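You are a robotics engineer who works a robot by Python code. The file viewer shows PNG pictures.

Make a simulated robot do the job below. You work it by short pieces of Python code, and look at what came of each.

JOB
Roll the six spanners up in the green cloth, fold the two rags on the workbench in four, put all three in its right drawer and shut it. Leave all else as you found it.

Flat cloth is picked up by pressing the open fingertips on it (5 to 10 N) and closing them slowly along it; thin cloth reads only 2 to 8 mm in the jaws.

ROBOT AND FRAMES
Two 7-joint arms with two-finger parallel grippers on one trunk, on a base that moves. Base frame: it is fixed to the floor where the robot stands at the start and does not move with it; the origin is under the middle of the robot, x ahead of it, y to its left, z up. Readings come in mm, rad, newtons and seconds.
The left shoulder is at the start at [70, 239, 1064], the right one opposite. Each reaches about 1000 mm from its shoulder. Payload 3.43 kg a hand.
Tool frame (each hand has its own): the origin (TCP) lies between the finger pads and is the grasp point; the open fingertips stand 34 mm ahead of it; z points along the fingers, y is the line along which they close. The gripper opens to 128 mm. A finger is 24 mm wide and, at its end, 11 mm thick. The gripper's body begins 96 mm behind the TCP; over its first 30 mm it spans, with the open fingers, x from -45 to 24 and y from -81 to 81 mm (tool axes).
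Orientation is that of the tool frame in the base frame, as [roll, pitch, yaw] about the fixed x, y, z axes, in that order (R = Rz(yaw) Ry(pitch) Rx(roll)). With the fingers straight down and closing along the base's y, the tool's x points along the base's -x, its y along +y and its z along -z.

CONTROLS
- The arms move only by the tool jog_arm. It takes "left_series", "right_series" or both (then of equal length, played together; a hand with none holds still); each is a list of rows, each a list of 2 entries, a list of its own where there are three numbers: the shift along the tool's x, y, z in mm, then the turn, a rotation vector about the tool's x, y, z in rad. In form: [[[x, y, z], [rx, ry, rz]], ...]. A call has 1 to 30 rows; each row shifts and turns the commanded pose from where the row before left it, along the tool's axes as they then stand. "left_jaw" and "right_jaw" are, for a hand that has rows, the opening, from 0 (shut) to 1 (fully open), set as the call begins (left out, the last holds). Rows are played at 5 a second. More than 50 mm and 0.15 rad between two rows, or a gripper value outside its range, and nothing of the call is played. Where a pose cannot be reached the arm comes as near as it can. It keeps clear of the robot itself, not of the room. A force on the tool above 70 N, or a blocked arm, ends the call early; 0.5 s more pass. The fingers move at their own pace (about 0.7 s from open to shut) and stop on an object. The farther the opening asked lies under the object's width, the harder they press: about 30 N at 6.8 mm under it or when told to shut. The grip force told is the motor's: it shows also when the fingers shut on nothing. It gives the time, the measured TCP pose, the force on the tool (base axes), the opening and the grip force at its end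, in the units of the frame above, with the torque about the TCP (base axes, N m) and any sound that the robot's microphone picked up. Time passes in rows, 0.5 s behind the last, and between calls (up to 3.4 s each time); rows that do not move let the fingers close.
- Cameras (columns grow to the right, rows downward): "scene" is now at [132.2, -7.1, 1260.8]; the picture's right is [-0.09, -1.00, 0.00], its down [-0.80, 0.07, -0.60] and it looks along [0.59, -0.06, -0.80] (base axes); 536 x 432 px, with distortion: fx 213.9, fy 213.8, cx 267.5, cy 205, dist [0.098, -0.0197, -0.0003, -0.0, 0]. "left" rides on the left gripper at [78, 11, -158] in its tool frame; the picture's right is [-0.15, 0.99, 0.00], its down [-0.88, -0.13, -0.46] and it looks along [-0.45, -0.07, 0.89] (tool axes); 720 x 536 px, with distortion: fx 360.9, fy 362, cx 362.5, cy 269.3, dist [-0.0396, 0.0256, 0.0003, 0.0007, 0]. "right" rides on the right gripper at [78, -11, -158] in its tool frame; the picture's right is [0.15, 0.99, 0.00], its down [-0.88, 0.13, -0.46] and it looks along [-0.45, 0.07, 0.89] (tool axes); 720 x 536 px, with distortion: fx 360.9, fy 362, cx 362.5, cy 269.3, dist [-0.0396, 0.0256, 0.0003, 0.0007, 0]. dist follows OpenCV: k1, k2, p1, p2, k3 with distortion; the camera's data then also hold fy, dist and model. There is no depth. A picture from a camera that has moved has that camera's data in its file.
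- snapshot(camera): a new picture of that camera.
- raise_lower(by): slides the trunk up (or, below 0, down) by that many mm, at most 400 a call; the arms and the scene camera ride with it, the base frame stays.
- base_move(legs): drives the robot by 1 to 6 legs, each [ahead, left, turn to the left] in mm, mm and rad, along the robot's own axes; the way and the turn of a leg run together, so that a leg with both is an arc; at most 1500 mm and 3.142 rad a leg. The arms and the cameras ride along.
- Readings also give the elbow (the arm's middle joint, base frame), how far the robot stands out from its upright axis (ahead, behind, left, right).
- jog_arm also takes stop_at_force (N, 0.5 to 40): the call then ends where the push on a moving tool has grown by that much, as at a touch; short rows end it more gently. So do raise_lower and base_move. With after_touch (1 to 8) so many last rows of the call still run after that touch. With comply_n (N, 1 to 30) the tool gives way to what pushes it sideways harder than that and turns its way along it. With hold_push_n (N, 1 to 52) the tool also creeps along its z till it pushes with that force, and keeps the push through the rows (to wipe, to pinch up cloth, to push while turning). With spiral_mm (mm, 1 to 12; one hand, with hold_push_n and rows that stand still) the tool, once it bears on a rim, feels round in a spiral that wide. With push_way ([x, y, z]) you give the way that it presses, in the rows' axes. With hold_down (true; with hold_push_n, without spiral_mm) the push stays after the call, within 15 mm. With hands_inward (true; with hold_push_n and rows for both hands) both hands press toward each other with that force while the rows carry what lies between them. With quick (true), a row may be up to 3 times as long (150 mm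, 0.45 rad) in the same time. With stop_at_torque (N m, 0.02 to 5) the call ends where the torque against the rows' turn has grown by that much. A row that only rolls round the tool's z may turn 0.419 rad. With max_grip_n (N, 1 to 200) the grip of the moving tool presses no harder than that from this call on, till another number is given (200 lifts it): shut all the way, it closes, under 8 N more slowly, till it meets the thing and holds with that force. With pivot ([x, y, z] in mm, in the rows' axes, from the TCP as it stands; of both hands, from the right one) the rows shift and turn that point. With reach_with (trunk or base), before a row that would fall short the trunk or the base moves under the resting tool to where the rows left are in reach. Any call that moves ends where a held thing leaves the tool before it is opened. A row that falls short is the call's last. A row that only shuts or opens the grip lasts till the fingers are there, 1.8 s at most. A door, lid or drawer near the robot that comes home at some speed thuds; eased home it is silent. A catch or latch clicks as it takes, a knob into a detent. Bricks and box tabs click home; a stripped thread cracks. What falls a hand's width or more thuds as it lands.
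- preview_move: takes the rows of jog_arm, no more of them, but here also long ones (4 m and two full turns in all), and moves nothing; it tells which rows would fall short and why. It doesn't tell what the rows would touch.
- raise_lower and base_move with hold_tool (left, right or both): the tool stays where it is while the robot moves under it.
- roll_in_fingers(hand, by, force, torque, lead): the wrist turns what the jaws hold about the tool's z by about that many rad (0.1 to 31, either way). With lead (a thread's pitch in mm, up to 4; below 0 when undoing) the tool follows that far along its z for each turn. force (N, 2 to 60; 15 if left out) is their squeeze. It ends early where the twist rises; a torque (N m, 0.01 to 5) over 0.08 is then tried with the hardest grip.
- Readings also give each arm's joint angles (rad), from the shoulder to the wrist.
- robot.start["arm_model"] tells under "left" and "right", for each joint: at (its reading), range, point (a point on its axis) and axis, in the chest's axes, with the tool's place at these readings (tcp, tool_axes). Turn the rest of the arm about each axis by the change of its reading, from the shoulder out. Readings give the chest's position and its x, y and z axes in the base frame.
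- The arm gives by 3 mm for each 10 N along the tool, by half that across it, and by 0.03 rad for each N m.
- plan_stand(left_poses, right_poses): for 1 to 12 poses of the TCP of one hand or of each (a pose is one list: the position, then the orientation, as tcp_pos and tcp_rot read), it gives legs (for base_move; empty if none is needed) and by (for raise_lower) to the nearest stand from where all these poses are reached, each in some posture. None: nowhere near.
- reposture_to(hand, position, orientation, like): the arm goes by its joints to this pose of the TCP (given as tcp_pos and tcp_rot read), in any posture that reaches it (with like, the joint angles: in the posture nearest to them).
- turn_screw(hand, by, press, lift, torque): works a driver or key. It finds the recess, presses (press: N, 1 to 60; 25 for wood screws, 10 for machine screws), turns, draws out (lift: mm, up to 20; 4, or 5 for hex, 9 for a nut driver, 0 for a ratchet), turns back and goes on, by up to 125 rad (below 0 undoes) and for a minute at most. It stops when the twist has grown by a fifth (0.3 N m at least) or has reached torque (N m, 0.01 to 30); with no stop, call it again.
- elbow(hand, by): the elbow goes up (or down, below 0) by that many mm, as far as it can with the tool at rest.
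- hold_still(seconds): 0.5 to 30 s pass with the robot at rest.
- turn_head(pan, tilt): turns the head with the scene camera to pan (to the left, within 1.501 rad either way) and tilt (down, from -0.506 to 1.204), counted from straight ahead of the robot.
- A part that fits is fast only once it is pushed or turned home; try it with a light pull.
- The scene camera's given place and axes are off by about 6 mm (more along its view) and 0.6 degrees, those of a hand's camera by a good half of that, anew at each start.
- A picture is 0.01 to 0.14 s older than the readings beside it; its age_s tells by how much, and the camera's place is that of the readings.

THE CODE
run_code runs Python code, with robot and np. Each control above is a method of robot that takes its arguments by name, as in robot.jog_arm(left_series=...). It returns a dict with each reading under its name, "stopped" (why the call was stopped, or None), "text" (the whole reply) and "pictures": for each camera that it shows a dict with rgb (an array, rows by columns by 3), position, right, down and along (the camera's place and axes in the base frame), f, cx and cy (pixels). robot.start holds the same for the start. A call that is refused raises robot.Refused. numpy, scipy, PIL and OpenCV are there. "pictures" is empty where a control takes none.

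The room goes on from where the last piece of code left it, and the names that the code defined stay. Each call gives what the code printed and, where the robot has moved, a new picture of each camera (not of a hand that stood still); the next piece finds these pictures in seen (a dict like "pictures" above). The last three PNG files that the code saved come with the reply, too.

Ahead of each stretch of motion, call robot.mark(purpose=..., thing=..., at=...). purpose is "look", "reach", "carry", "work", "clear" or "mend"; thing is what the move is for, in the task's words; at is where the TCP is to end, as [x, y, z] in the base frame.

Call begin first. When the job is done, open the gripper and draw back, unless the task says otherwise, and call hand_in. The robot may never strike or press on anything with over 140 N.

Request:
begin()

```text
The code runs in /workdir/runs/start0.
time_s: 0.0
left_tcp_pos: [627.3, 233.5, 982.1]
left_tcp_rot: [3.142, -0.002, 3.142]
left_wrist_force: [0.0, 0.0, 0.0]
left_torque: [0.0, 0.0, 0.0]
left_opening: 128.0
left_grip_force: 0.0
left_joint angles: [1.888, 0.689, -1.634, 1.635, 1.822, -1.693, 0.955]
left_elbow: [404.0, 487.0, 1172.0]
right_tcp_pos: [393.8, -200.7, 903.0]
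right_tcp_rot: [-3.142, 0.0, -3.14]
right_wrist_force: [0.0, 0.0, 0.0]
right_torque: [0.0, 0.0, 0.0]
right_opening: 128.0
right_grip_force: 0.0
right_joint angles: [1.389, 0.768, -1.056, 2.454, -1.354, 1.916, -1.454]
right_elbow: [395.0, -517.0, 1021.0]
trunk travel left (down, up): [-544.0, 396.0]
robot x, y, heading: [-0.1, -2.2, 0.004]
stands out: [680.0, 300.0, 560.0, 600.0]
chest position: [4.3, 0.0, 1063.7]
chest axes: [[1.0, 0.0001, -0.004], [-0.0001, 1.0, 0.0], [0.004, 0.0, 1.0]]
head pan, tilt: [-0.093, 0.929]
at 0 s; pictures: scene, right, left
```

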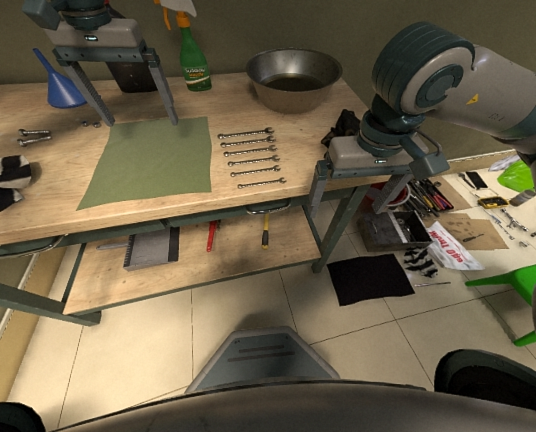

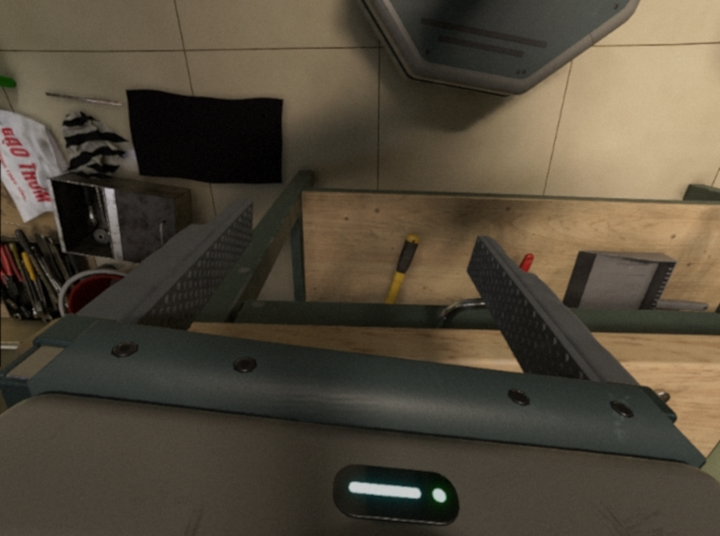

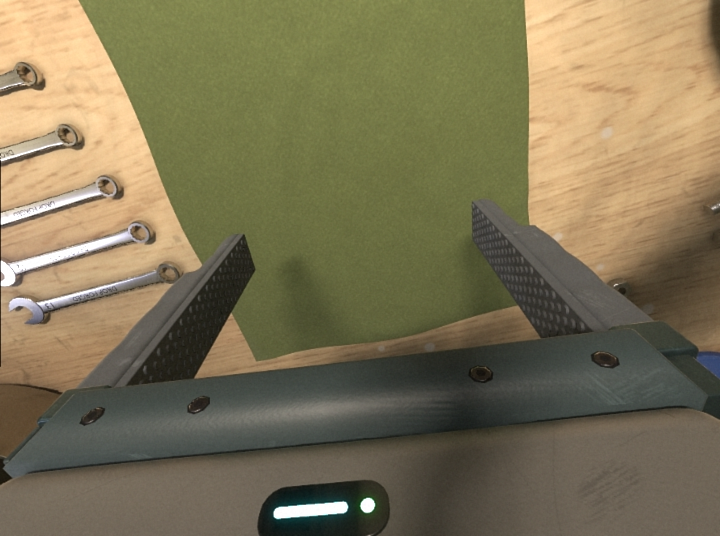

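```python
import numpy as np, cv2, json
from PIL import Image
s=robot.start
print(s.keys())
for k,v in s.items():
    if k not in('pictures','text'): print(k, v)
for c,p in s['pictures'].items():
    print(c,{k:(v if k!='rgb' else v.shape) for k,v in p.items()})
im=s['pictures']['scene']['rgb']
Image.fromarray(im).resize((536*3,432*3),Image.LANCZOS).save('a.png')
```

```text
dict_keys(['stopped', 'text', 'time_s', 'left_tcp_pos', 'left_tcp_rot', 'left_wrist_force', 'left_torque', 'left_opening', 'left_grip_force', 'left_joint angles', 'left_elbow', 'right_tcp_pos', 'right_tcp_rot', 'right_wrist_force', 'right_torque', 'right_opening', 'right_grip_force', 'right_joint angles', 'right_elbow', 'trunk travel left (down, up)', 'robot x, y, heading', 'stands out', 'chest position', 'chest axes', 'head pan, tilt', 'pictures', 'arm_model'])
stopped None
time_s 0.0
left_tcp_pos [627.3, 233.5, 982.1]
left_tcp_rot [3.142, -0.002, 3.142]
left_wrist_force [0.0, 0.0, 0.0]
left_torque [0.0, 0.0, 0.0]
left_opening 128.0
left_grip_force 0.0
left_joint angles [1.888, 0.689, -1.634, 1.635, 1.822, -1.693, 0.955]
left_elbow [404.0, 487.0, 1172.0]
right_tcp_pos [393.8, -200.7, 903.0]
right_tcp_rot [-3.142, 0.0, -3.14]
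right_wrist_force [0.0, 0.0, 0.0]
right_torque [0.0, 0.0, 0.0]
right_opening 128.0
right_grip_force 0.0
right_joint angles [1.389, 0.768, -1.056, 2.454, -1.354, 1.916, -1.454]
right_elbow [395.0, -517.0, 1021.0]
trunk travel left (down, up) [-544.0, 396.0]
robot x, y, heading [-0.1, -2.2, 0.004]
stands out [680.0, 300.0, 560.0, 600.0]
chest position [4.3, 0.0, 1063.7]
chest axes [[1.0, 0.0001, -0.004], [-0.0001, 1.0, 0.0], [0.004, 0.0, 1.0]]
head pan, tilt [-0.093, 0.929]
arm_model {'left': {'at': [1.88775, 0.68958, -1.6331, 1.63607, 1.82195, -1.6921, 0.95435], 'range': [[-1.15192, 2.96706], [-0.40143, 2.56563], [-2.56563, 2.56563], [0.03491, 2.51327], [-2.86234, 2.86234], [-2.00713, 2.00713], [-3.00197, 3.00197]], 'point': [[65.7, 163.3, 0.6], [65.7, 239.5, 0.6], [159.8, 321.2, 31.9], [399.6, 486.9, 109.5], [486.5, 418.8, 131.2], [617.7, 233.4, 159.8], [618.1, 233.4, 104.8]], 'axis': [[0.0, -1.0, 0.0], [-0.3154, 0.0, 0.9489], [-0.7321, -0.6363, -0.2433], [0.2773, 0.048, -0.9596], [-0.5732, 0.8098, -0.1251], [-0.8158, -0.5783, -0.0056], [-0.007, 0.0001, 1.0]], 'slides': [False, False, False, False, False, False, False], 'tcp': [619.4, 233.4, -76.2], 'tool_axes': [[-1.0, -0.0003, -0.007], [-0.0003, 1.0, -0.0001], [0.007, -0.0001, -1.0]]}, 'right': {'at': [1.38876, 0.76829, -1.05662, 2.45463, -1.35368, 1.91602, -1.45316], 'range': [[-1.15192, 2.96706], [-0.40143, 2.56563], [-2.56563, 2.56563], [0.03491, 2.51327], [-2.86234, 2.86234], [-2.00713, 2.00713], [-3.00197, 3.00197]], 'point': [[65.7, -163.3, 0.6], [65.7, -239.4, 0.6], [156.6, -328.7, -15.7], [391.2, -516.7, -41.6], [410.7, -414.6, 1.6], [384.6, -200.8, 78.9], [385.0, -200.8, 23.9]], 'axis': [[0.0, -1.0, 0.0], [-0.177, 0.0, -0.9842], [0.7077, -0.6949, -0.1273], [-0.1822, -0.3536, 0.9175], [-0.1143, 0.9344, 0.3374],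 [-0.9929, -0.1185, -0.008], [0.0081, 0.0, -1.0]], 'slides': [False, False, False, False, False, False, False], 'tcp': [386.5, -200.8, -157.1], 'tool_axes': [[-1.0, -0.0012, -0.0081], [-0.0012, 1.0, -0.0001], [0.0081, 0.0, -1.0]]}}
scene {'position': array([ 132.2,   -7.1, 1260.8]), 'right': array([-9.220e-02, -9.957e-01,  4.000e-04]), 'down': array([-0.7996,  0.0738, -0.5959]), 'along': array([ 0.5934, -0.0552, -0.803 ]), 'f': 213.9, 'cx': 267.5, 'cy': 205.0, 'fy': 213.8, 'dist': array([ 0.098 , -0.0197, -0.0003, -0.    ,  0.    ]), 'model': 'radial', 'age_s': 0.03, 'rgb': (432, 536, 3)}
right {'position': array([ 315.9, -213.2, 1060.4]), 'right': array([-1.487e-01,  9.889e-01,  6.000e-04]), 'down': array([0.881 , 0.1322, 0.4543]), 'along': array([ 0.4491,  0.0681, -0.8908]), 'f': 360.9, 'cx': 362.5, 'cy': 269.3, 'fy': 362.0, 'dist': array([-0.0396,  0.0256,  0.0003,  0.0007,  0.    ]), 'model': 'radial', 'age_s': 0.019, 'rgb': (536, 720, 3)}
left {'position': array([ 549.3,  245.8, 1140.1]), 'right': array([ 1.450e-01,  9.895e-01, -2.000e-04]), 'down': array([ 0.882 , -0.1292,  0.4532]), 'along': array([ 0.4483, -0.0659, -0.8914]), 'f': 360.9, 'cx': 362.5, 'cy': 269.3, 'fy': 362.0, 'dist': array([-0.0396,  0.0256,  0.0003,  0.0007,  0.    ]), 'model': 'radial', 'age_s': 0.027, 'rgb': (536, 720, 3)}
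at 0 s; pictures: a.png
```

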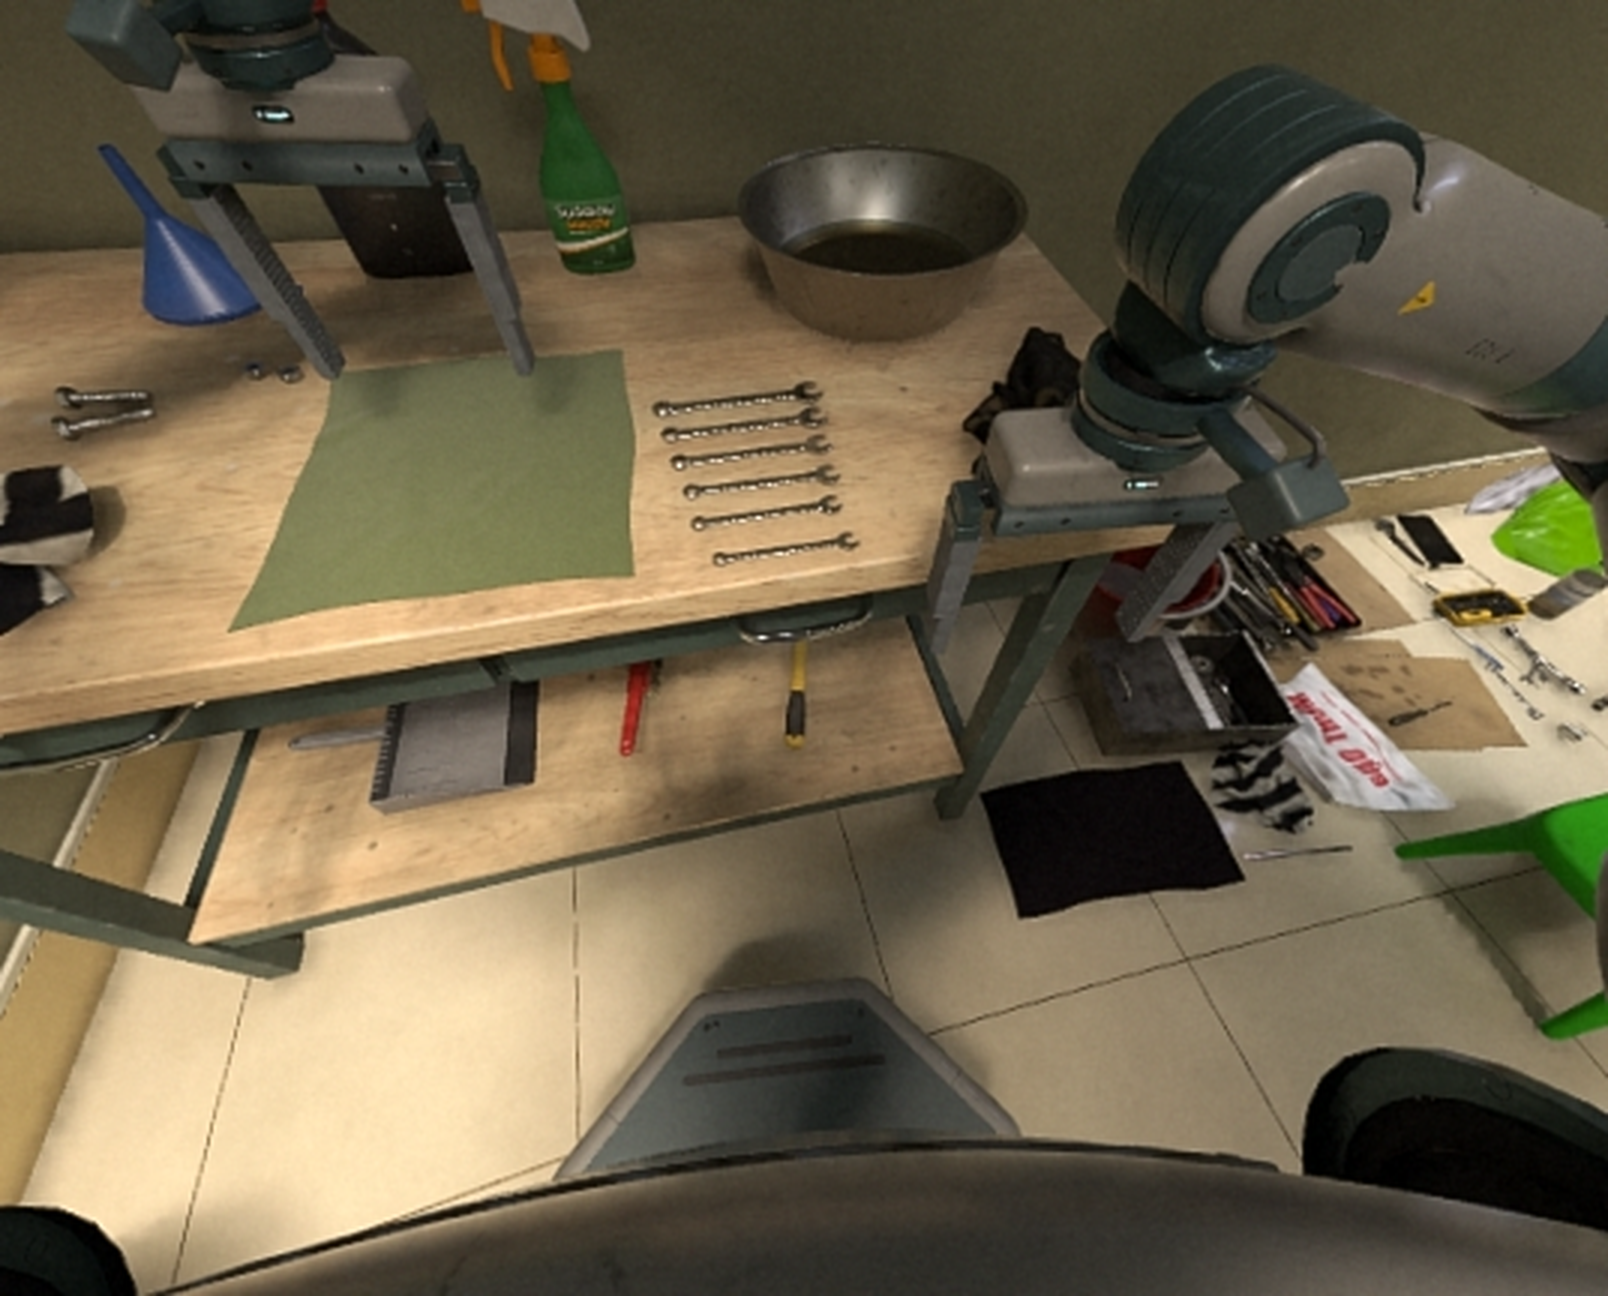

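```python
from scipy.spatial.transform import Rotation as Rot
def K_of(p): return np.array([[p['f'],0,p['cx']],[0,p.get('fy',p['f']),p['cy']],[0,0,1.]])
def Rc(p): return np.array([p['right'],p['down'],p['along']]).T
def ray(p,u,v):
    x=cv2.undistortPointsIter(np.array([[[u,v]]],float),K_of(p),np.array(p['dist'],float),None,None,(cv2.TERM_CRITERIA_COUNT|cv2.TERM_CRITERIA_EPS,100,1e-9))[0,0]
    d=Rc(p)@np.array([x[0],x[1],1.]); return d/np.linalg.norm(d)
def onz(p,u,v,z):
    d=ray(p,u,v); o=np.array(p['position'],float); return o+d*(z-o[2])/d[2]
def proj(p,P):
    P=np.atleast_2d(np.array(P,float)); Q=(P-np.array(p['position']))@Rc(p)
    uv,_=cv2.projectPoints(Q,np.zeros(3),np.zeros(3),K_of(p),np.array(p['dist'],float)); return uv[:,0]
def tri(obs):
    A=np.zeros((3,3));b=np.zeros(3)
    for p,u,v in obs:
        d=ray(p,u,v);M=np.eye(3)-np.outer(d,d);A+=M;b+=M@np.array(p['position'])
    X=np.linalg.solve(A,b)
    return X,[float(np.linalg.norm(np.cross(X-p['position'],ray(p,u,v)))) for p,u,v in obs]
def save(p,name,scale=2,box=None,gamma=1.0):
    im=p['rgb']
    if box: im=im[box[1]:box[3],box[0]:box[2]]
    if gamma!=1: im=(255*(im/255.)**gamma).astype(np.uint8)
    Image.fromarray(im).resize((int(im.shape[1]*scale),int(im.shape[0]*scale)),Image.LANCZOS).save(name)
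def ortho(p,z,xr,yr,name=None,s=2.0,grid=50,gamma=1.0,marks=()):
    # top view: up=+x, left=+y
    H=int((xr[1]-xr[0])*s);W=int((yr[1]-yr[0])*s)
    xs=xr[1]-np.arange(H)/s; ys=yr[1]-np.arange(W)/s
    X,Y=np.meshgrid(xs,ys,indexing='ij')
    P=np.stack([X,Y,np.full_like(X,z)],-1).reshape(-1,3)
    Q=(P-np.array(p['position']))@Rc(p)
    x=Q[:,0]/Q[:,2];y=Q[:,1]/Q[:,2];r2=x*x+y*y;k1,k2,p1,p2,k3=p['dist']
    f=1+k1*r2+k2*r2*r2+k3*r2**3
    u=p['f']*(x*f+2*p1*x*y+p2*(r2+2*x*x))+p['cx'];v=p['fy']*(y*f+p1*(r2+2*y*y)+2*p2*x*y)+p['cy']
    bad=(Q[:,2]<=1)|(r2>4);u[bad]=-10;v[bad]=-10
    im=cv2.remap(p['rgb'],u.reshape(H,W).astype(np.float32),v.reshape(H,W).astype(np.float32),cv2.INTER_CUBIC)
    if gamma!=1: im=(255*(im/255.)**gamma).astype(np.uint8)
    raw=im.copy()
    if grid:
        ov=im.copy()
        for gx in range(int(np.ceil(xr[0]/grid))*grid,int(xr[1])+1,grid):
            r=int(round((xr[1]-gx)*s));cv2.line(ov,(0,r),(W,r),(0,255,255),1)
        for gy in range(int(np.ceil(yr[0]/grid))*grid,int(yr[1])+1,grid):
            c=int(round((yr[1]-gy)*s));cv2.line(ov,(c,0),(c,H),(0,255,255),1)
        im=cv2.addWeighted(ov,0.3,im,0.7,0)
        for gx in range(int(np.ceil(xr[0]/grid))*grid,int(xr[1])+1,grid):
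            r=int(round((xr[1]-gx)*s));cv2.putText(im,str(gx),(2,r-2),cv2.FONT_HERSHEY_SIMPLEX,0.45,(255,255,0),1)
        for gy in range(int(np.ceil(yr[0]/grid))*grid,int(yr[1])+1,grid):
            c=int(round((yr[1]-gy)*s));cv2.putText(im,str(gy),(c+2,12),cv2.FONT_HERSHEY_SIMPLEX,0.45,(255,255,0),1)
    for m in marks:
        cv2.circle(im,(int((yr[1]-m[1])*s),int((xr[1]-m[0])*s)),4,(255,0,0),-1)
    if name: Image.fromarray(im).save(name)
    return raw
S0=robot.start['pictures']
robot.mark(purpose='look',thing='the workbench and the rags',at=[627,233,982])
r=robot.turn_head(pan=0.6,tilt=0.75)
print(r['text'])
pL=r['pictures'].get('scene') or robot.snapshot(camera='scene')['pictures']['scene']
save(pL,'a.png',3)
```

```text
time_s: 1.5
left_tcp_pos: [627.5, 233.6, 982.2]
left_tcp_rot: [3.142, -0.002, 3.142]
left_wrist_force: [0.0, 0.2, -0.1]
left_torque: [-0.04, 0.01, 0.0]
left_opening: 128.0
left_grip_force: 0.1
left_joint angles: [1.887, 0.689, -1.634, 1.635, 1.822, -1.693, 0.953]
left_elbow: [404.0, 487.0, 1172.0]
right_tcp_pos: [393.9, -200.7, 903.2]
right_tcp_rot: [-3.142, -0.002, -3.14]
right_wrist_force: [0.2, 0.0, -0.2]
right_torque: [0.01, 0.04, -0.01]
right_opening: 128.0
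right_grip_force: 0.1
right_joint angles: [1.389, 0.768, -1.056, 2.454, -1.353, 1.916, -1.454]
right_elbow: [395.0, -517.0, 1021.0]
trunk travel left (down, up): [-544.0, 396.0]
robot x, y, heading: [-0.1, -2.2, 0.004]
stands out: [680.0, 300.0, 560.0, 600.0]
chest position: [4.3, 0.0, 1063.7]
chest axes: [[1.0, 0.0001, -0.004], [-0.0001, 1.0, 0.0], [0.004, 0.0, 1.0]]
head pan, tilt: [0.6, 0.75]
at 1 s; pictures: scene, a.png
```

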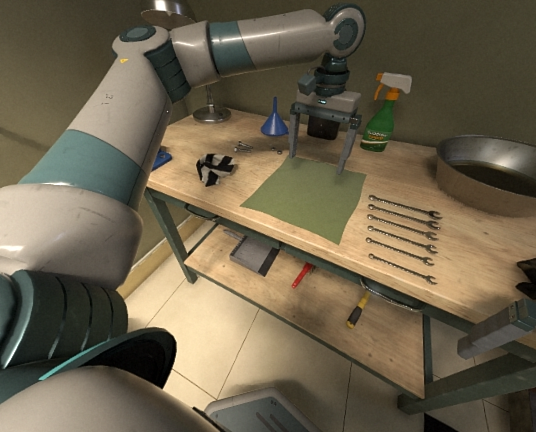

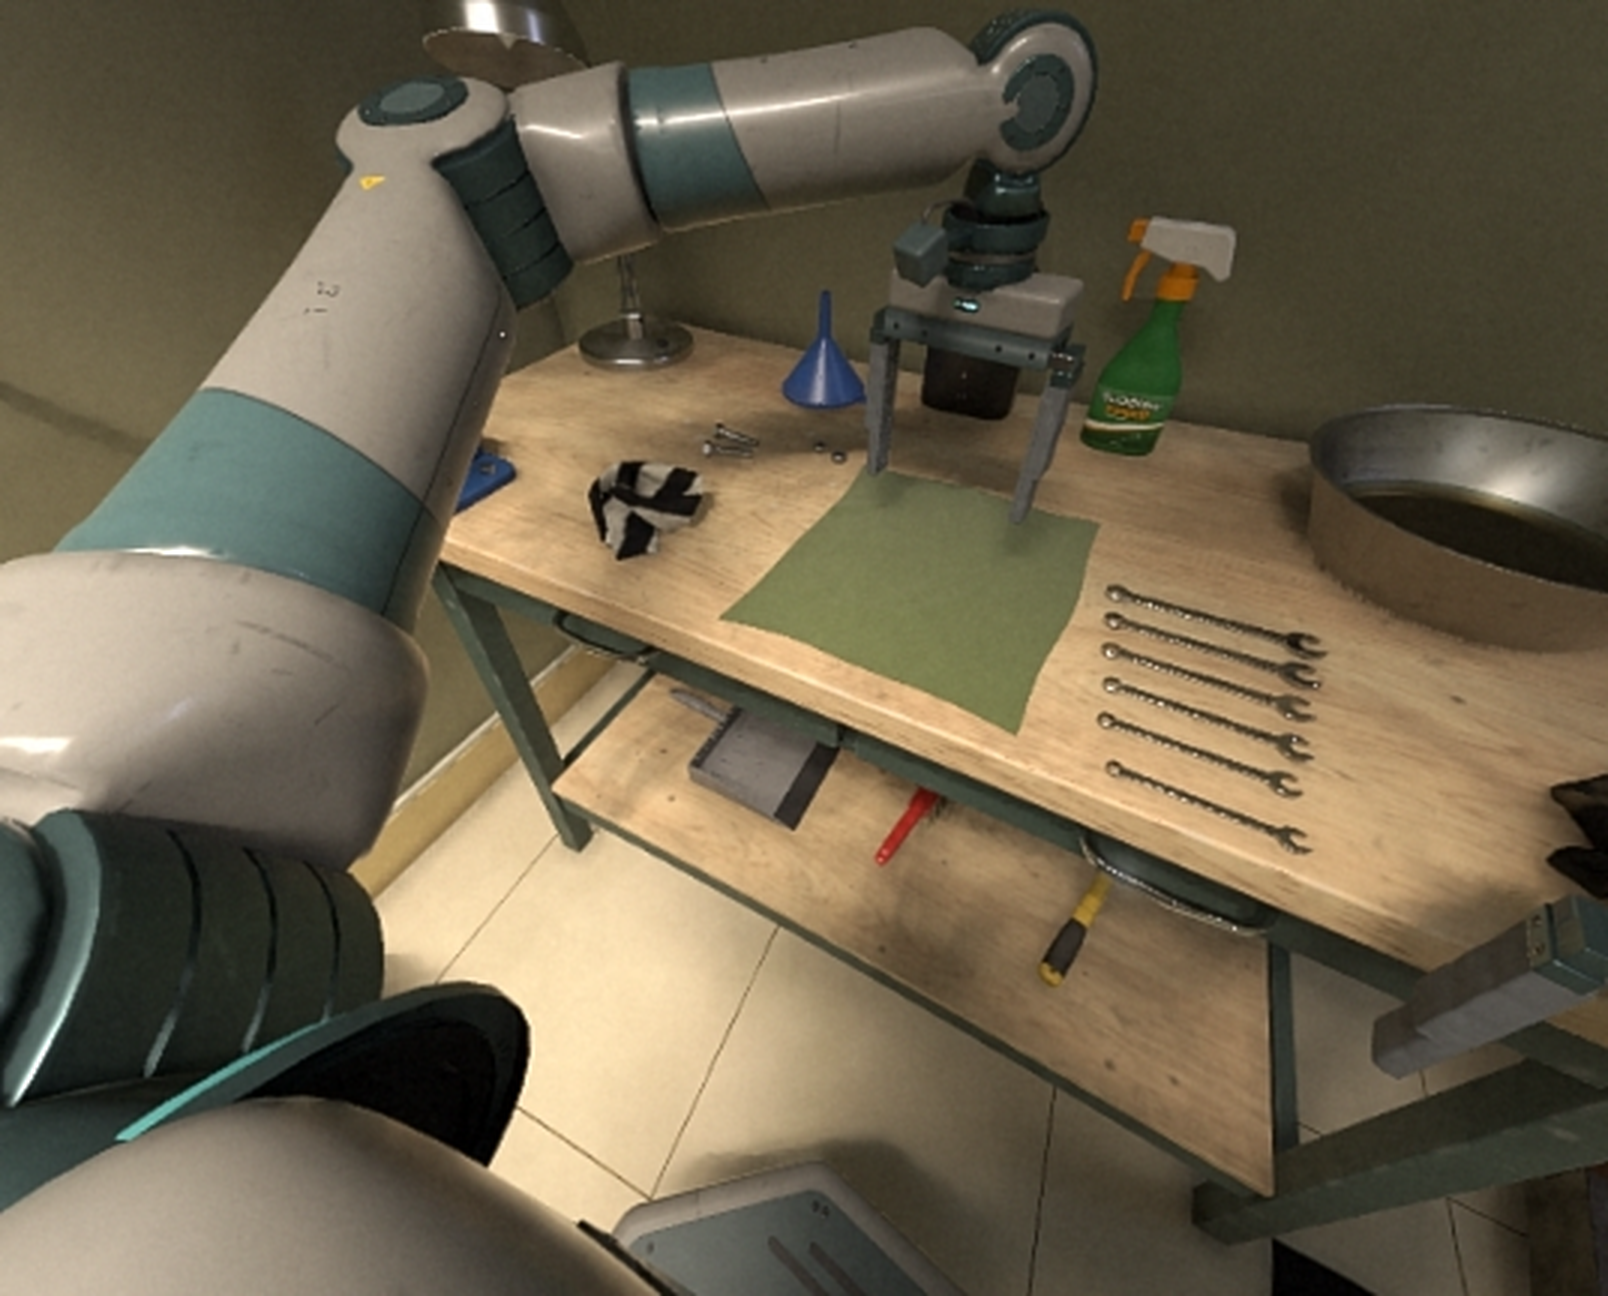

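```python
sc=S0['scene'];lf=S0['left'];rt=S0['right']
# far right corner of cloth
print(tri([(sc,622/3-.33,350/3-.33),(lf,258,360),(pL,1100/3-.33,522/3-.33)]))
for a,b,c in [((660,409),(169,272),(1115,594)),((669,434),(140,232),(1112,621)),((679,462),(108,187),(1110,651)),((691,491),(68,136),(1111,685)),((698,523),(28,75),(1106,720))]:
    print(tri([(sc,a[0]/3-.33,a[1]/3-.33),(lf,*b),(pL,c[0]/3-.33,c[1]/3-.33)]))
print(pL['position'])
```

```text
(array([756.85394004, 116.89417431, 885.74258192]), [3.5113868019893255, 2.315061887202915, 4.01615160467032])
(array([655.73394052,  73.70028264, 886.54880285]), [5.592903454240098, 0.9467884929325582, 6.140522044704455])
(array([619.85483257,  65.05697264, 885.84438741]), [5.338294314498993, 1.429137556768496, 5.904959336636737])
(array([583.86526247,  55.89636996, 884.26886654]), [5.059884437146975, 1.8678229869507261, 5.5333493206745565])
(array([547.03118258,  44.99535718, 883.83594608]), [5.282862405456951, 2.2022828797515364, 5.608436122362181])
(array([509.84512284,  38.78223865, 883.28172285]), [5.52425556208034, 2.2367169604128847, 5.566069791587521])
[ 127.    49.3 1275.4]
at 1 s; pictures: none, as the robot has not moved
```

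```python
ortho(sc,880,(350,1050),(-450,600),'a.png',s=1.4)
ortho(pL,880,(350,1050),(-250,1050),'b.png',s=1.2)
ortho(lf,880,(400,850),(-50,500),'c.png',s=2)
```

```text
at 1 s; pictures: a.png, b.png, c.png
```

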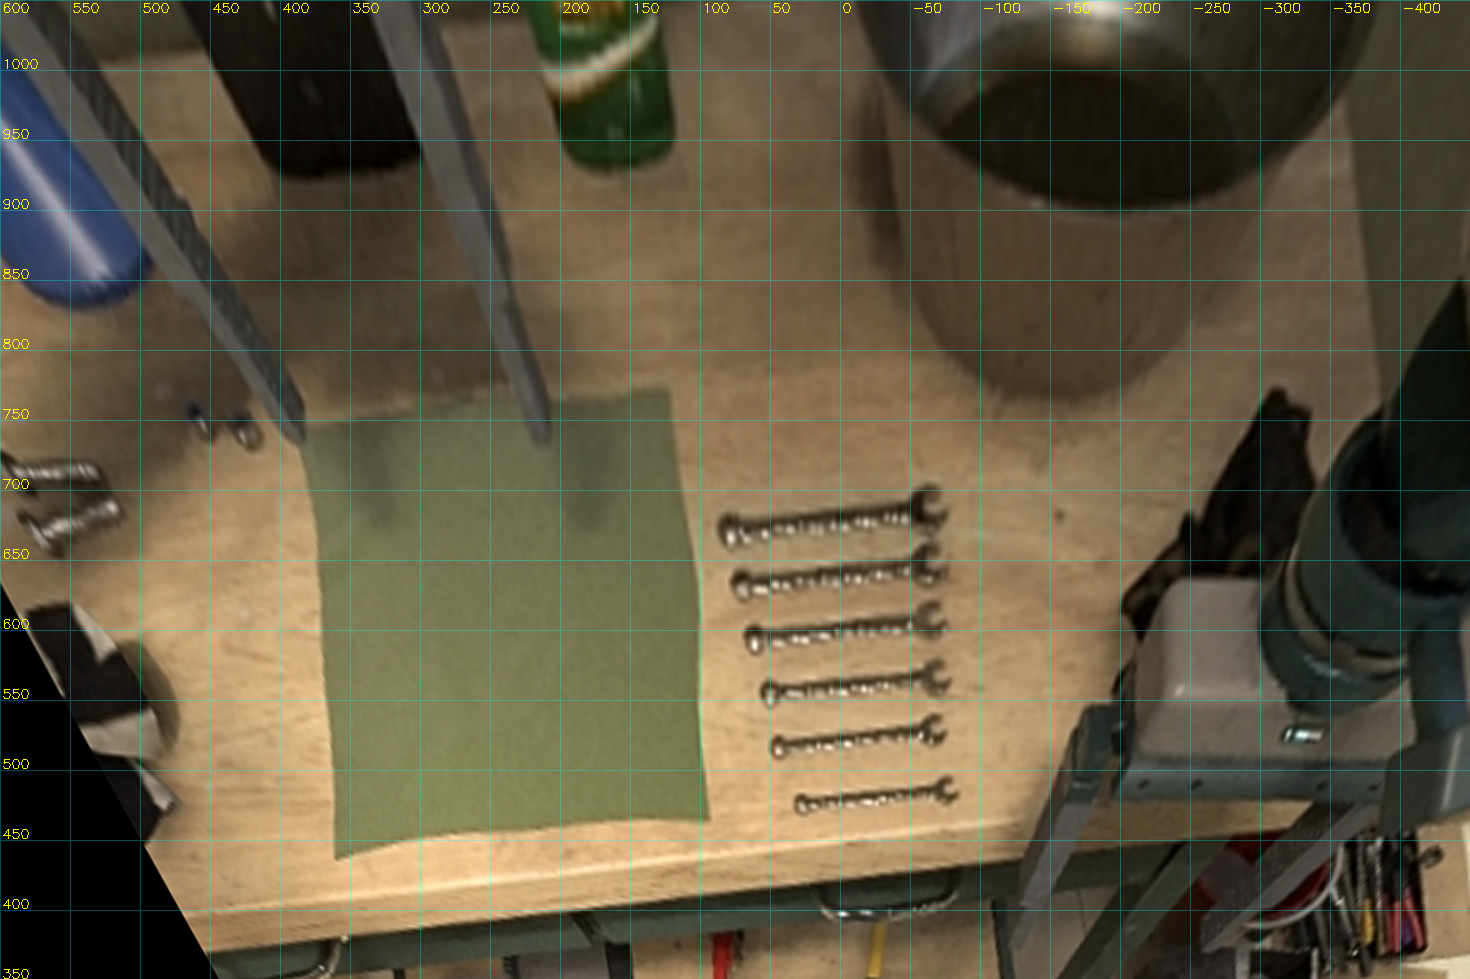

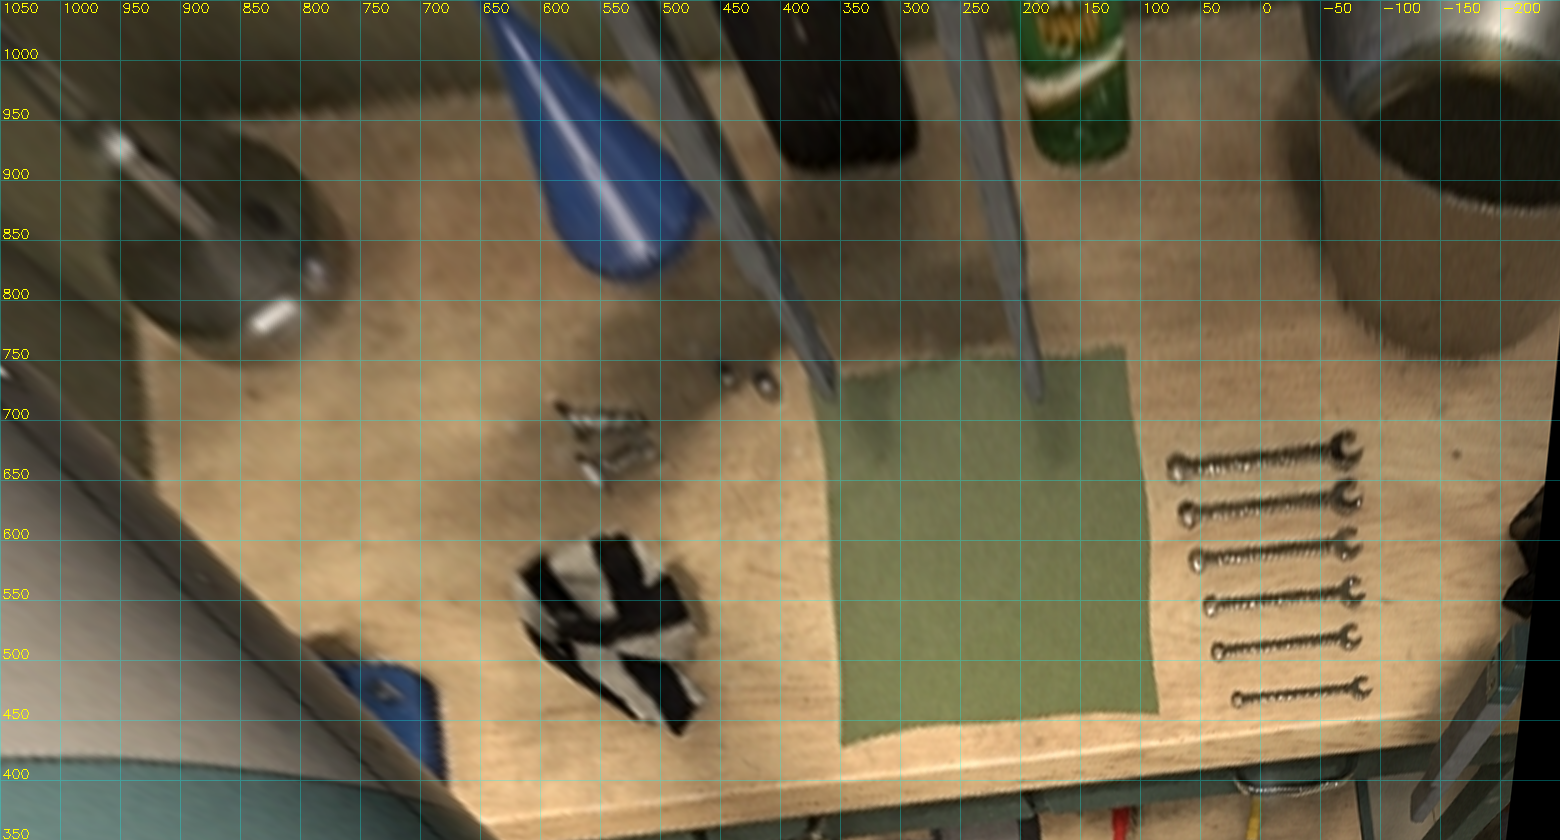

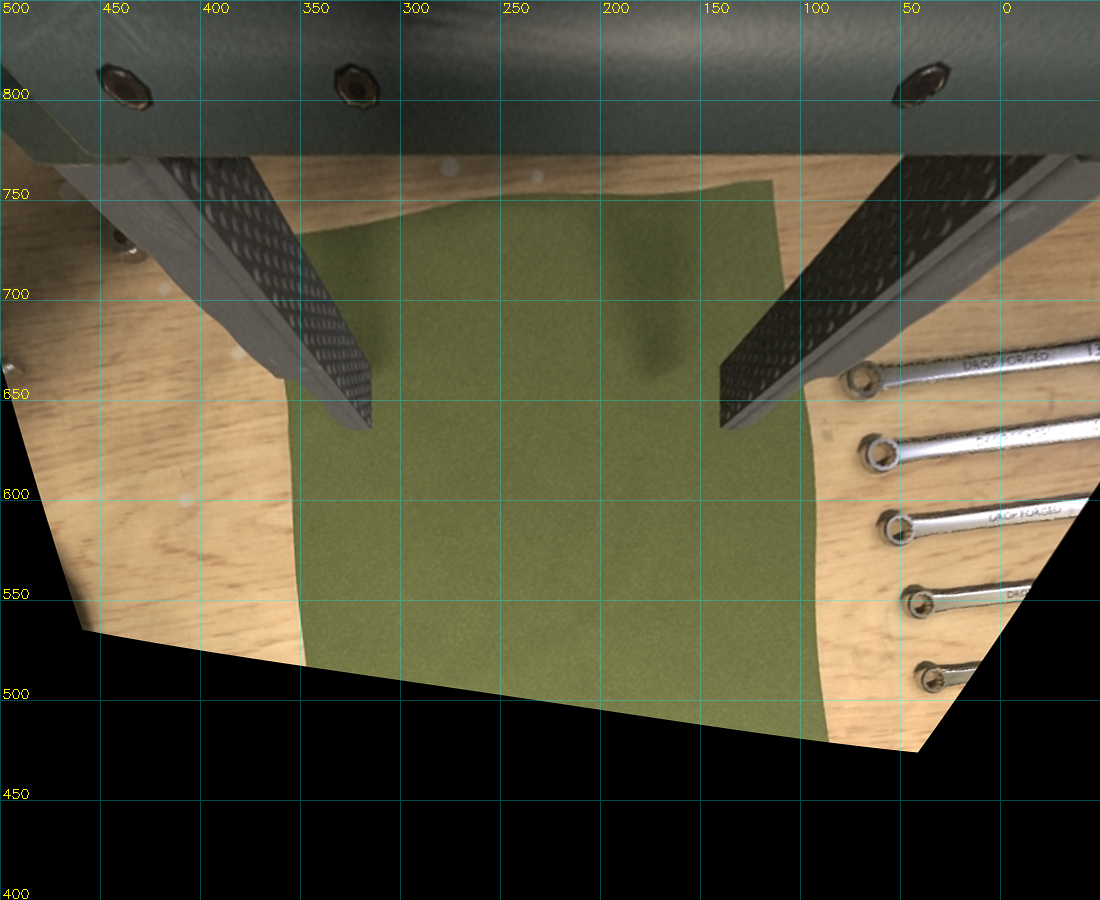

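```python
from scipy.spatial.transform import Slerp
from scipy.optimize import least_squares
np.set_printoptions(precision=2,suppress=True,linewidth=160)
ST=dict(r)
AM=robot.start['arm_model']
def upd(r):
    for k,v in r.items():
        if k not in('pictures',): ST[k]=v
    return r
def pose(h): return np.array(ST[h+'_tcp_pos'],float),Rot.from_euler('xyz',ST[h+'_tcp_rot'])
def fk(h,q,chest=None):
    m=AM[h];R=np.eye(3);t=np.zeros(3);pts=[]
    for i in range(7):
        p=np.array(m['point'][i]);a=np.array(m['axis'][i]);a=a/np.linalg.norm(a)
        pts.append(R@p+t)
        Ri=Rot.from_rotvec(a*(q[i]-m['at'][i])).as_matrix()
        t=R@(p-Ri@p)+t;R=R@Ri
    P=R@np.array(m['tcp'])+t;Rt=R@np.array(m['tool_axes']).T
    C=np.array(ST['chest position'] if chest is None else chest,float);A=np.array(ST['chest axes']).T
    return A@P+C,A@Rt,[A@p+C for p in pts]
def ik(h,P,R,q0=None,chest=None,w=0.02):
    q0=np.array(ST[h+'_joint angles'] if q0 is None else q0,float);rg=np.array(AM[h]['range'])
    Rm=R.as_matrix()
    def f(q):
        p,Rt,_=fk(h,q,chest)
        return np.r_[(p-P)/100,Rot.from_matrix(Rt@Rm.T).as_rotvec()*2,w*(q-q0)]
    s=least_squares(f,np.clip(q0,rg[:,0]+.051,rg[:,1]-.051),bounds=(rg[:,0]+.05,rg[:,1]-.05))
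    e=f(s.x);return s.x,np.linalg.norm(e[:3])*100,np.linalg.norm(e[3:6])/2
def down(yaw,lean=0.,leandir=0.):
    # yaw=0: camera on the robot's side, fingers closing along y. lean: the hand's body leans toward heading leandir
    R=Rot.from_euler('z',yaw)*Rot.from_euler('xyz',[np.pi,0,np.pi])
    return Rot.from_rotvec(lean*np.array([-np.sin(leandir),np.cos(leandir),0]))*R
def dense(p0,R0,wps,rnd=40.):
    # polyline with rounded corners; wps = [(pos,R or None),...]
    Ps=[np.array(p0,float)];Rs=[R0]
    for w in wps:
        Ps.append(np.array(w[0],float));Rs.append(w[1] if w[1] is not None else Rs[-1])
    L=[max(np.linalg.norm(Ps[i+1]-Ps[i]),(Rs[i+1]*Rs[i].inv()).magnitude()*150,1e-3) for i in range(len(Ps)-1)]
    S=np.r_[0,np.cumsum(L)];ss=np.linspace(0,S[-1],600)
    lin=lambda s:np.stack([np.interp(s,S,[p[k] for p in Ps]) for k in range(3)],-1)
    P=lin(ss)
    for i in range(1,len(Ps)-1):
        d=min(rnd,L[i-1]*.5,L[i]*.5)
        m=(ss>S[i]-d)&(ss<S[i]+d)
        if d>0 and m.any():
            t=((ss[m]-S[i]+d)/(2*d))[:,None];a=lin(S[i]-d);b=lin(S[i]+d)
            P[m]=(1-t)**2*a+2*t*(1-t)*Ps[i]+t*t*b
    return P,Slerp(S,Rot.concatenate(Rs))(np.clip(ss,0,S[-1]))
def cost(P,R,v,w):
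    dp=np.linalg.norm(np.diff(P,axis=0),axis=1);da=(R[1:]*R[:-1].inv()).magnitude()
    return np.r_[0,np.cumsum(np.maximum(np.maximum(dp/v,da/w),1e-9))]
def profile(c,n=None):
    k=n or 1
    while True:
        wt=np.minimum(1,np.minimum(np.arange(k)+1,k-np.arange(k))*0.38)
        if n or wt.sum()>=c: return np.r_[0,np.cumsum(wt)]/wt.sum()
        k+=1
def rows_of(P,R,fr,c):
    idx=np.interp(fr*c[-1],c,np.arange(len(c)))
    Pp=np.stack([np.interp(idx,np.arange(len(c)),P[:,k]) for k in range(3)],-1);Rr=Slerp(np.arange(len(c)),R)(idx)
    return [[Rr[i].inv().apply(Pp[i+1]-Pp[i]).tolist(),(Rr[i].inv()*Rr[i+1]).as_rotvec().tolist()] for i in range(len(fr)-1)]
Z0=[[0,0,0],[0,0,0]]
def plan(left=None,right=None,v=45.,w=0.14,rnd=40.,still=0,start={}):
    D={}
    for h,wps in(('left',left),('right',right)):
        if wps is not None:
            P,R=dense(*start.get(h,pose(h)),wps,rnd);D[h]=(P,R,cost(P,R,v,w))
    fr=profile(max(d[2][-1] for d in D.values()))
    return {h+'_series':rows_of(P,R,fr,c)+[Z0]*still for h,(P,R,c) in D.items()}
def rep(r,hs=('left','right')):
    s='t=%.1f stopped=%s'%(r['time_s'],r['stopped'])
    for h in hs:
        s+='\n %s pos %s rot %s F %s open %.1f grip %.1f q %s'%(h,r[h+'_tcp_pos'],r[h+'_tcp_rot'],r[h+'_wrist_force'],r[h+'_opening'],r[h+'_grip_force'],np.round(r[h+'_joint angles'],2).tolist())
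    ex=[l for l in r['text'].split('\n') if l.split(':')[0] not in ST0keys]
    print(s,*ex)
ST0keys=set(robot.start.keys())
def move(left=None,right=None,lj=None,rj=None,v=45.,w=0.14,rnd=40.,still=0,start={},quiet=False,**kw):
    a=plan(left,right,v,w,rnd,still,start)
    n=len(next(iter(a.values())));k=int(np.ceil(n/30));cut=np.linspace(0,n,k+1).astype(int)
    for i in range(k):
        b={s:x[cut[i]:cut[i+1]] for s,x in a.items()}
        if lj is not None:b['left_jaw']=lj/128
        if rj is not None:b['right_jaw']=rj/128
        r=upd(robot.jog_arm(**b,**kw))
        if r['stopped']:break
    if not quiet: rep(r,[s[:-7] for s in a])
    return r
def prev(left=None,right=None,**kw):
    a=plan(left,right,v=150,w=0.4,**kw);r=robot.preview_move(**a);print(r['text']);return r
def jaw(lj=None,rj=None,n=1,quiet=False,**kw):
    b={}
    if lj is not None:b.update(left_series=[Z0]*n,left_jaw=lj/128)
    if rj is not None:b.update(right_series=[Z0]*n,right_jaw=rj/128)
    r=upd(robot.jog_arm(**b,**kw))
    if not quiet: rep(r,[h for h,j in(('left',lj),('right',rj)) if j is not None])
    return r
def snap(c): return robot.snapshot(camera=c)['pictures'][c]
print(fk('left',ST['left_joint angles'])[0],fk('right',ST['right_joint angles'])[0])
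TH=0.085
for dz in(0,120,220):
    ch=np.array(ST['chest position'])+[0,0,dz]
    print('dz',dz)
    for h,sg in(('left',-1),('right',1),('right',-1)):
        for P in([665,0,915],[470,-30,915],[500,225,930]):
            q,e,ea=ik(h,np.array(P),down(TH+sg*np.pi/2),chest=ch);print(h,sg,P,q,round(e,1),round(ea,2))
    for x in(500,600,740):
        for ln in(-0.6,0.9):
            R=down(TH-np.pi/2,ln,TH);P=np.array([x,230,890])-R.apply([0,0,24])
            q,e,ea=ik('left',P,R,chest=ch);print(' roll',x,ln,q,round(e,1),round(ea,2))
```

```text
[623.4  233.68 984.37] [ 390.3  -200.62  905.32]
dz 0
left -1 [665, 0, 915] [ 1.73  0.19 -1.6   1.32  1.72 -1.61 -0.36] 0.0 0.0
left -1 [470, -30, 915] [ 1.75  0.24 -1.53  1.95  1.76 -1.58  0.23] 0.0 0.0
left -1 [500, 225, 930] [ 1.78  0.84 -1.54  2.11  1.79 -1.66 -0.21] 0.0 0.0
right 1 [665, 0, 915] [ 2.03  0.22 -2.02  1.78 -1.57  1.11 -2.95] 38.4 0.47
right 1 [470, -30, 915] [ 1.46  0.3  -1.18  2.09 -1.51  1.96 -2.95] 10.2 0.08
right 1 [500, 225, 930] [ 1.67 -0.2  -1.4   1.5  -1.57  1.71 -2.95] 17.5 0.17
right -1 [665, 0, 915] [ 1.53  0.16 -1.25  1.32 -1.69  1.87 -0.53] 0.0 0.0
right -1 [470, -30, 915] [ 1.5   0.34 -1.23  2.05 -1.48  1.88  0.06] 0.0 0.0
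right -1 [500, 225, 930] [ 1.57 -0.26 -1.28  1.35 -1.63  1.85 -0.06] 0.0 0.0
 roll 500 -0.6 [ 1.95  0.87 -1.82  2.46  1.26 -1.48  0.13] 18.1 0.1
 roll 500 0.9 [ 1.74  0.58 -1.92  1.39  2.44 -1.96 -0.67] 0.0 0.0
 roll 600 -0.6 [ 1.88  0.85 -1.83  2.28  1.1  -1.4   0.01] 0.0 0.0
 roll 600 0.9 [ 1.88  0.25 -2.52  0.9   2.74 -1.96 -1.16] 6.6 0.05
 roll 740 -0.6 [ 1.86  0.71 -1.88  1.82  1.17 -1.2  -0.26] 0.0 0.0
 roll 740 0.9 [ 1.76  0.13 -2.52  0.42  2.67 -1.96 -1.32] 51.3 0.35
dz 120
left -1 [665, 0, 915] [ 1.59  0.19 -1.7   1.34  1.62 -1.45 -0.34] 0.0 0.0
left -1 [470, -30, 915] [ 1.61  0.23 -1.7   1.97  1.55 -1.44  0.26] 0.0 0.0
left -1 [500, 225, 930] [ 1.65  0.84 -1.73  2.14  1.56 -1.46 -0.19] 0.0 0.0
right 1 [665, 0, 915] [ 2.1  -0.02 -2.52  1.77 -1.58  0.55 -2.95] 28.0 0.39
right 1 [470, -30, 915] [ 1.87  0.29 -2.02  2.13 -1.57  1.14 -2.95] 7.2 0.08
right 1 [500, 225, 930] [ 1.66 -0.21 -1.73  1.53 -1.57  1.39 -2.95] 13.5 0.15
right -1 [665, 0, 915] [ 1.35  0.18 -1.28  1.34 -1.85  1.76 -0.55] 0.0 0.0
right -1 [470, -30, 915] [ 1.19  0.33 -1.22  2.07 -1.8   1.93 -0.02] 0.0 0.0
right -1 [500, 225, 930] [ 1.33 -0.25 -1.34  1.39 -1.86  1.81 -0.09] 0.0 0.0
 roll 500 -0.6 [ 1.77  0.81 -2.09  2.46  0.84 -1.38  0.32] 18.7 0.08
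 roll 500 0.9 [ 1.43  0.58 -1.69  1.32  2.18 -1.96 -0.67] 0.0 0.0
 roll 600 -0.6 [ 1.72  0.81 -2.02  2.27  0.8  -1.29  0.16] 0.0 0.0
 roll 600 0.9 [ 1.63  0.19 -2.51  0.68  2.68 -1.96 -1.25] 0.4 0.0
 roll 740 -0.6 [ 1.72  0.67 -2.02  1.81  0.96 -1.05 -0.1 ] 0.0 0.0
 roll 740 0.9 [ 1.54  0.07 -2.52  0.21  2.62 -1.96 -1.4 ] 56.1 0.31
dz 220
left -1 [665, 0, 915] [ 1.47  0.17 -1.79  1.28  1.54 -1.32 -0.36] 0.0 0.0
left -1 [470, -30, 915] [ 1.48  0.21 -1.84  1.91  1.39 -1.33  0.25] 0.0 0.0
left -1 [500, 225, 930] [ 1.54  0.81 -1.89  2.09  1.38 -1.29 -0.17] 0.0 0.0
right 1 [665, 0, 915] [ 1.89 -0.02 -2.52  1.66 -1.68  0.58 -2.95] 23.9 0.33
right 1 [470, -30, 915] [ 1.95  0.04 -2.45  2.03 -1.59  0.65 -2.95] 2.0 0.03
right 1 [500, 225, 930] [ 1.64 -0.27 -1.99  1.48 -1.57  1.13 -2.95] 11.7 0.14
right -1 [665, 0, 915] [ 1.21  0.16 -1.32  1.28 -1.96  1.64 -0.6 ] 0.0 0.0
right -1 [470, -30, 915] [ 0.98  0.34 -1.24  2.01 -2.05  1.88 -0.15] 0.0 0.0
right -1 [500, 225, 930] [ 1.16 -0.24 -1.39  1.33 -2.03  1.73 -0.16] 0.0 0.0
 roll 500 -0.6 [ 1.51  0.78 -2.19  2.44  0.42 -1.42  0.45] 0.0 0.0
 roll 500 0.9 [ 1.23  0.52 -1.58  1.18  1.99 -1.94 -0.77] 0.0 0.0
 roll 600 -0.6 [ 1.56  0.75 -2.13  2.17  0.57 -1.2   0.28] 0.0 0.0
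 roll 600 0.9 [ 1.41  0.11 -2.52  0.39  2.64 -1.96 -1.36] 2.5 0.02
 roll 740 -0.6 [ 1.59  0.62 -2.1   1.72  0.8  -0.94  0.02] 0.0 0.0
 roll 740 0.9 [ 1.36  0.09 -1.62  0.17  1.73 -1.89 -1.38] 62.8 0.35
at 1 s; pictures: none, as the robot has not moved
```

```python
robot.mark(purpose='reach',thing='the largest spanner',at=[660,0,1000])
r=upd(robot.raise_lower(by=200));rep(r)
r=upd(robot.turn_head(pan=0.1,tilt=0.95))
S1={c:snap(c) for c in('scene','left','right')}
RS=down(TH-np.pi/2)
r=move(left=[([625,0,1010],RS)],lj=30)
L2=r['pictures']['left']
ortho(L2,883,(420,720),(-130,130),'a.png',s=4,grid=20)
save(S1['scene'],'b.png',3)
save(S1['left'],'c.png',1.5)
```

```text
t=4.6 stopped=None
 left pos [628.1, 233.8, 1180.8] rot [3.142, -0.003, 3.142] F [-0.2, 0.1, -0.1] open 128.0 grip 0.0 q [1.89, 0.69, -1.63, 1.64, 1.82, -1.69, 0.96]
 right pos [394.4, -200.7, 1102.3] rot [-3.142, -0.002, -3.14] F [0.6, 0.2, -0.3] open 128.0 grip 0.1 q [1.39, 0.77, -1.06, 2.46, -1.35, 1.92, -1.45]
t=9.7 stopped=None
 left pos [624.1, -0.4, 1011.1] rot [3.142, 0.002, 1.656] F [0.4, -0.1, 0.1] open 29.9 grip 0.1 q [1.6, 0.25, -1.65, 1.54, 1.6, -1.49, -0.2] left joints allow a turn about the tool's z of: [2.793, -3.142]
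Traceback (most recent call last):
  File "code6", line 8, in <module>
    L2=r['pictures']['left']
       ~~~~~~~~~~~~~^^^^^^^^
KeyError: 'left'
at 10 s; pictures: scene, right, left
```

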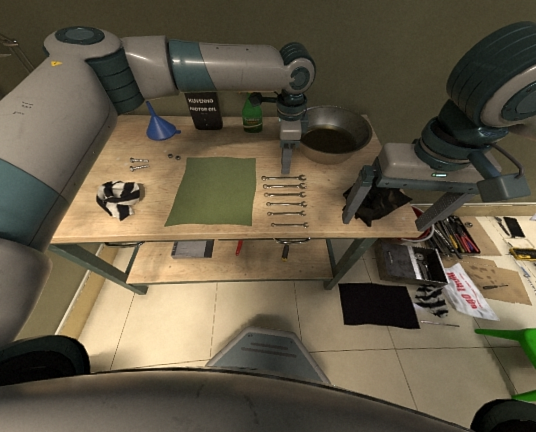

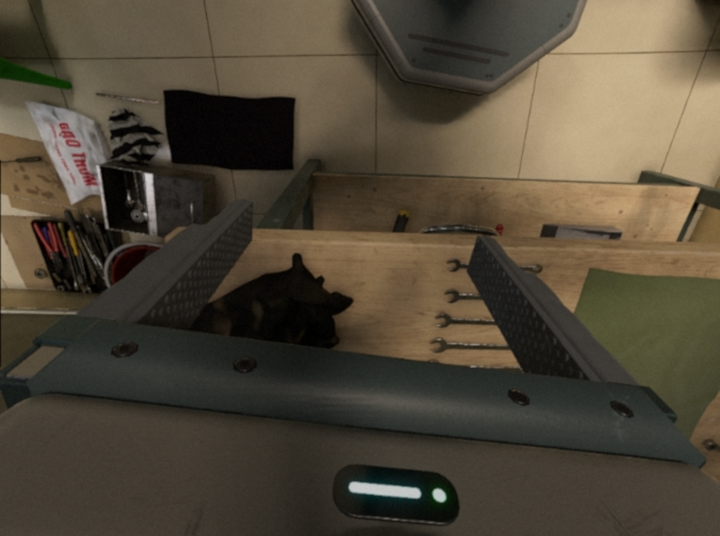

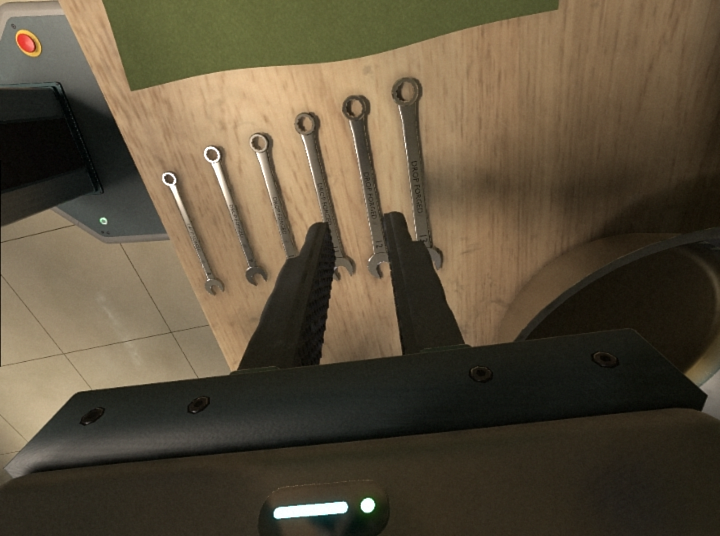

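```python
L2=seen['left'];S2=seen['scene']
ortho(L2,883,(420,720),(-130,130),'a.png',s=4,grid=20)
save(S1['scene'],'b.png',3)
save(S1['left'],'c.png',1.5)
for a,b in [((169,272),(405,91)),((140,232),(354,107)),((108,187),(306,123)),((68,136),(259,142)),((28,75),(212,154)),((258,360),(558,9))]:
    print(tri([(lf,*a),(L2,*b)]))
```

```text
(array([657.35,  73.34, 885.97]), [0.3716546314449503, 0.3716546314449287])
(array([620.88,  65.26, 887.35]), [0.07614543269747716, 0.07614543269757808])
(array([585.08,  56.71, 887.27]), [0.10094760860641346, 0.10094760860647596])
(array([548.53,  45.92, 887.51]), [0.17368237258905433, 0.17368237258898014])
(array([511.47,  39.87, 887.42]), [0.6238199276768387, 0.6238199276768124])
(array([759.72, 116.52, 880.15]), [0.24682281903535117, 0.24682281903532058])
at 10 s; pictures: a.png, b.png, c.png
```

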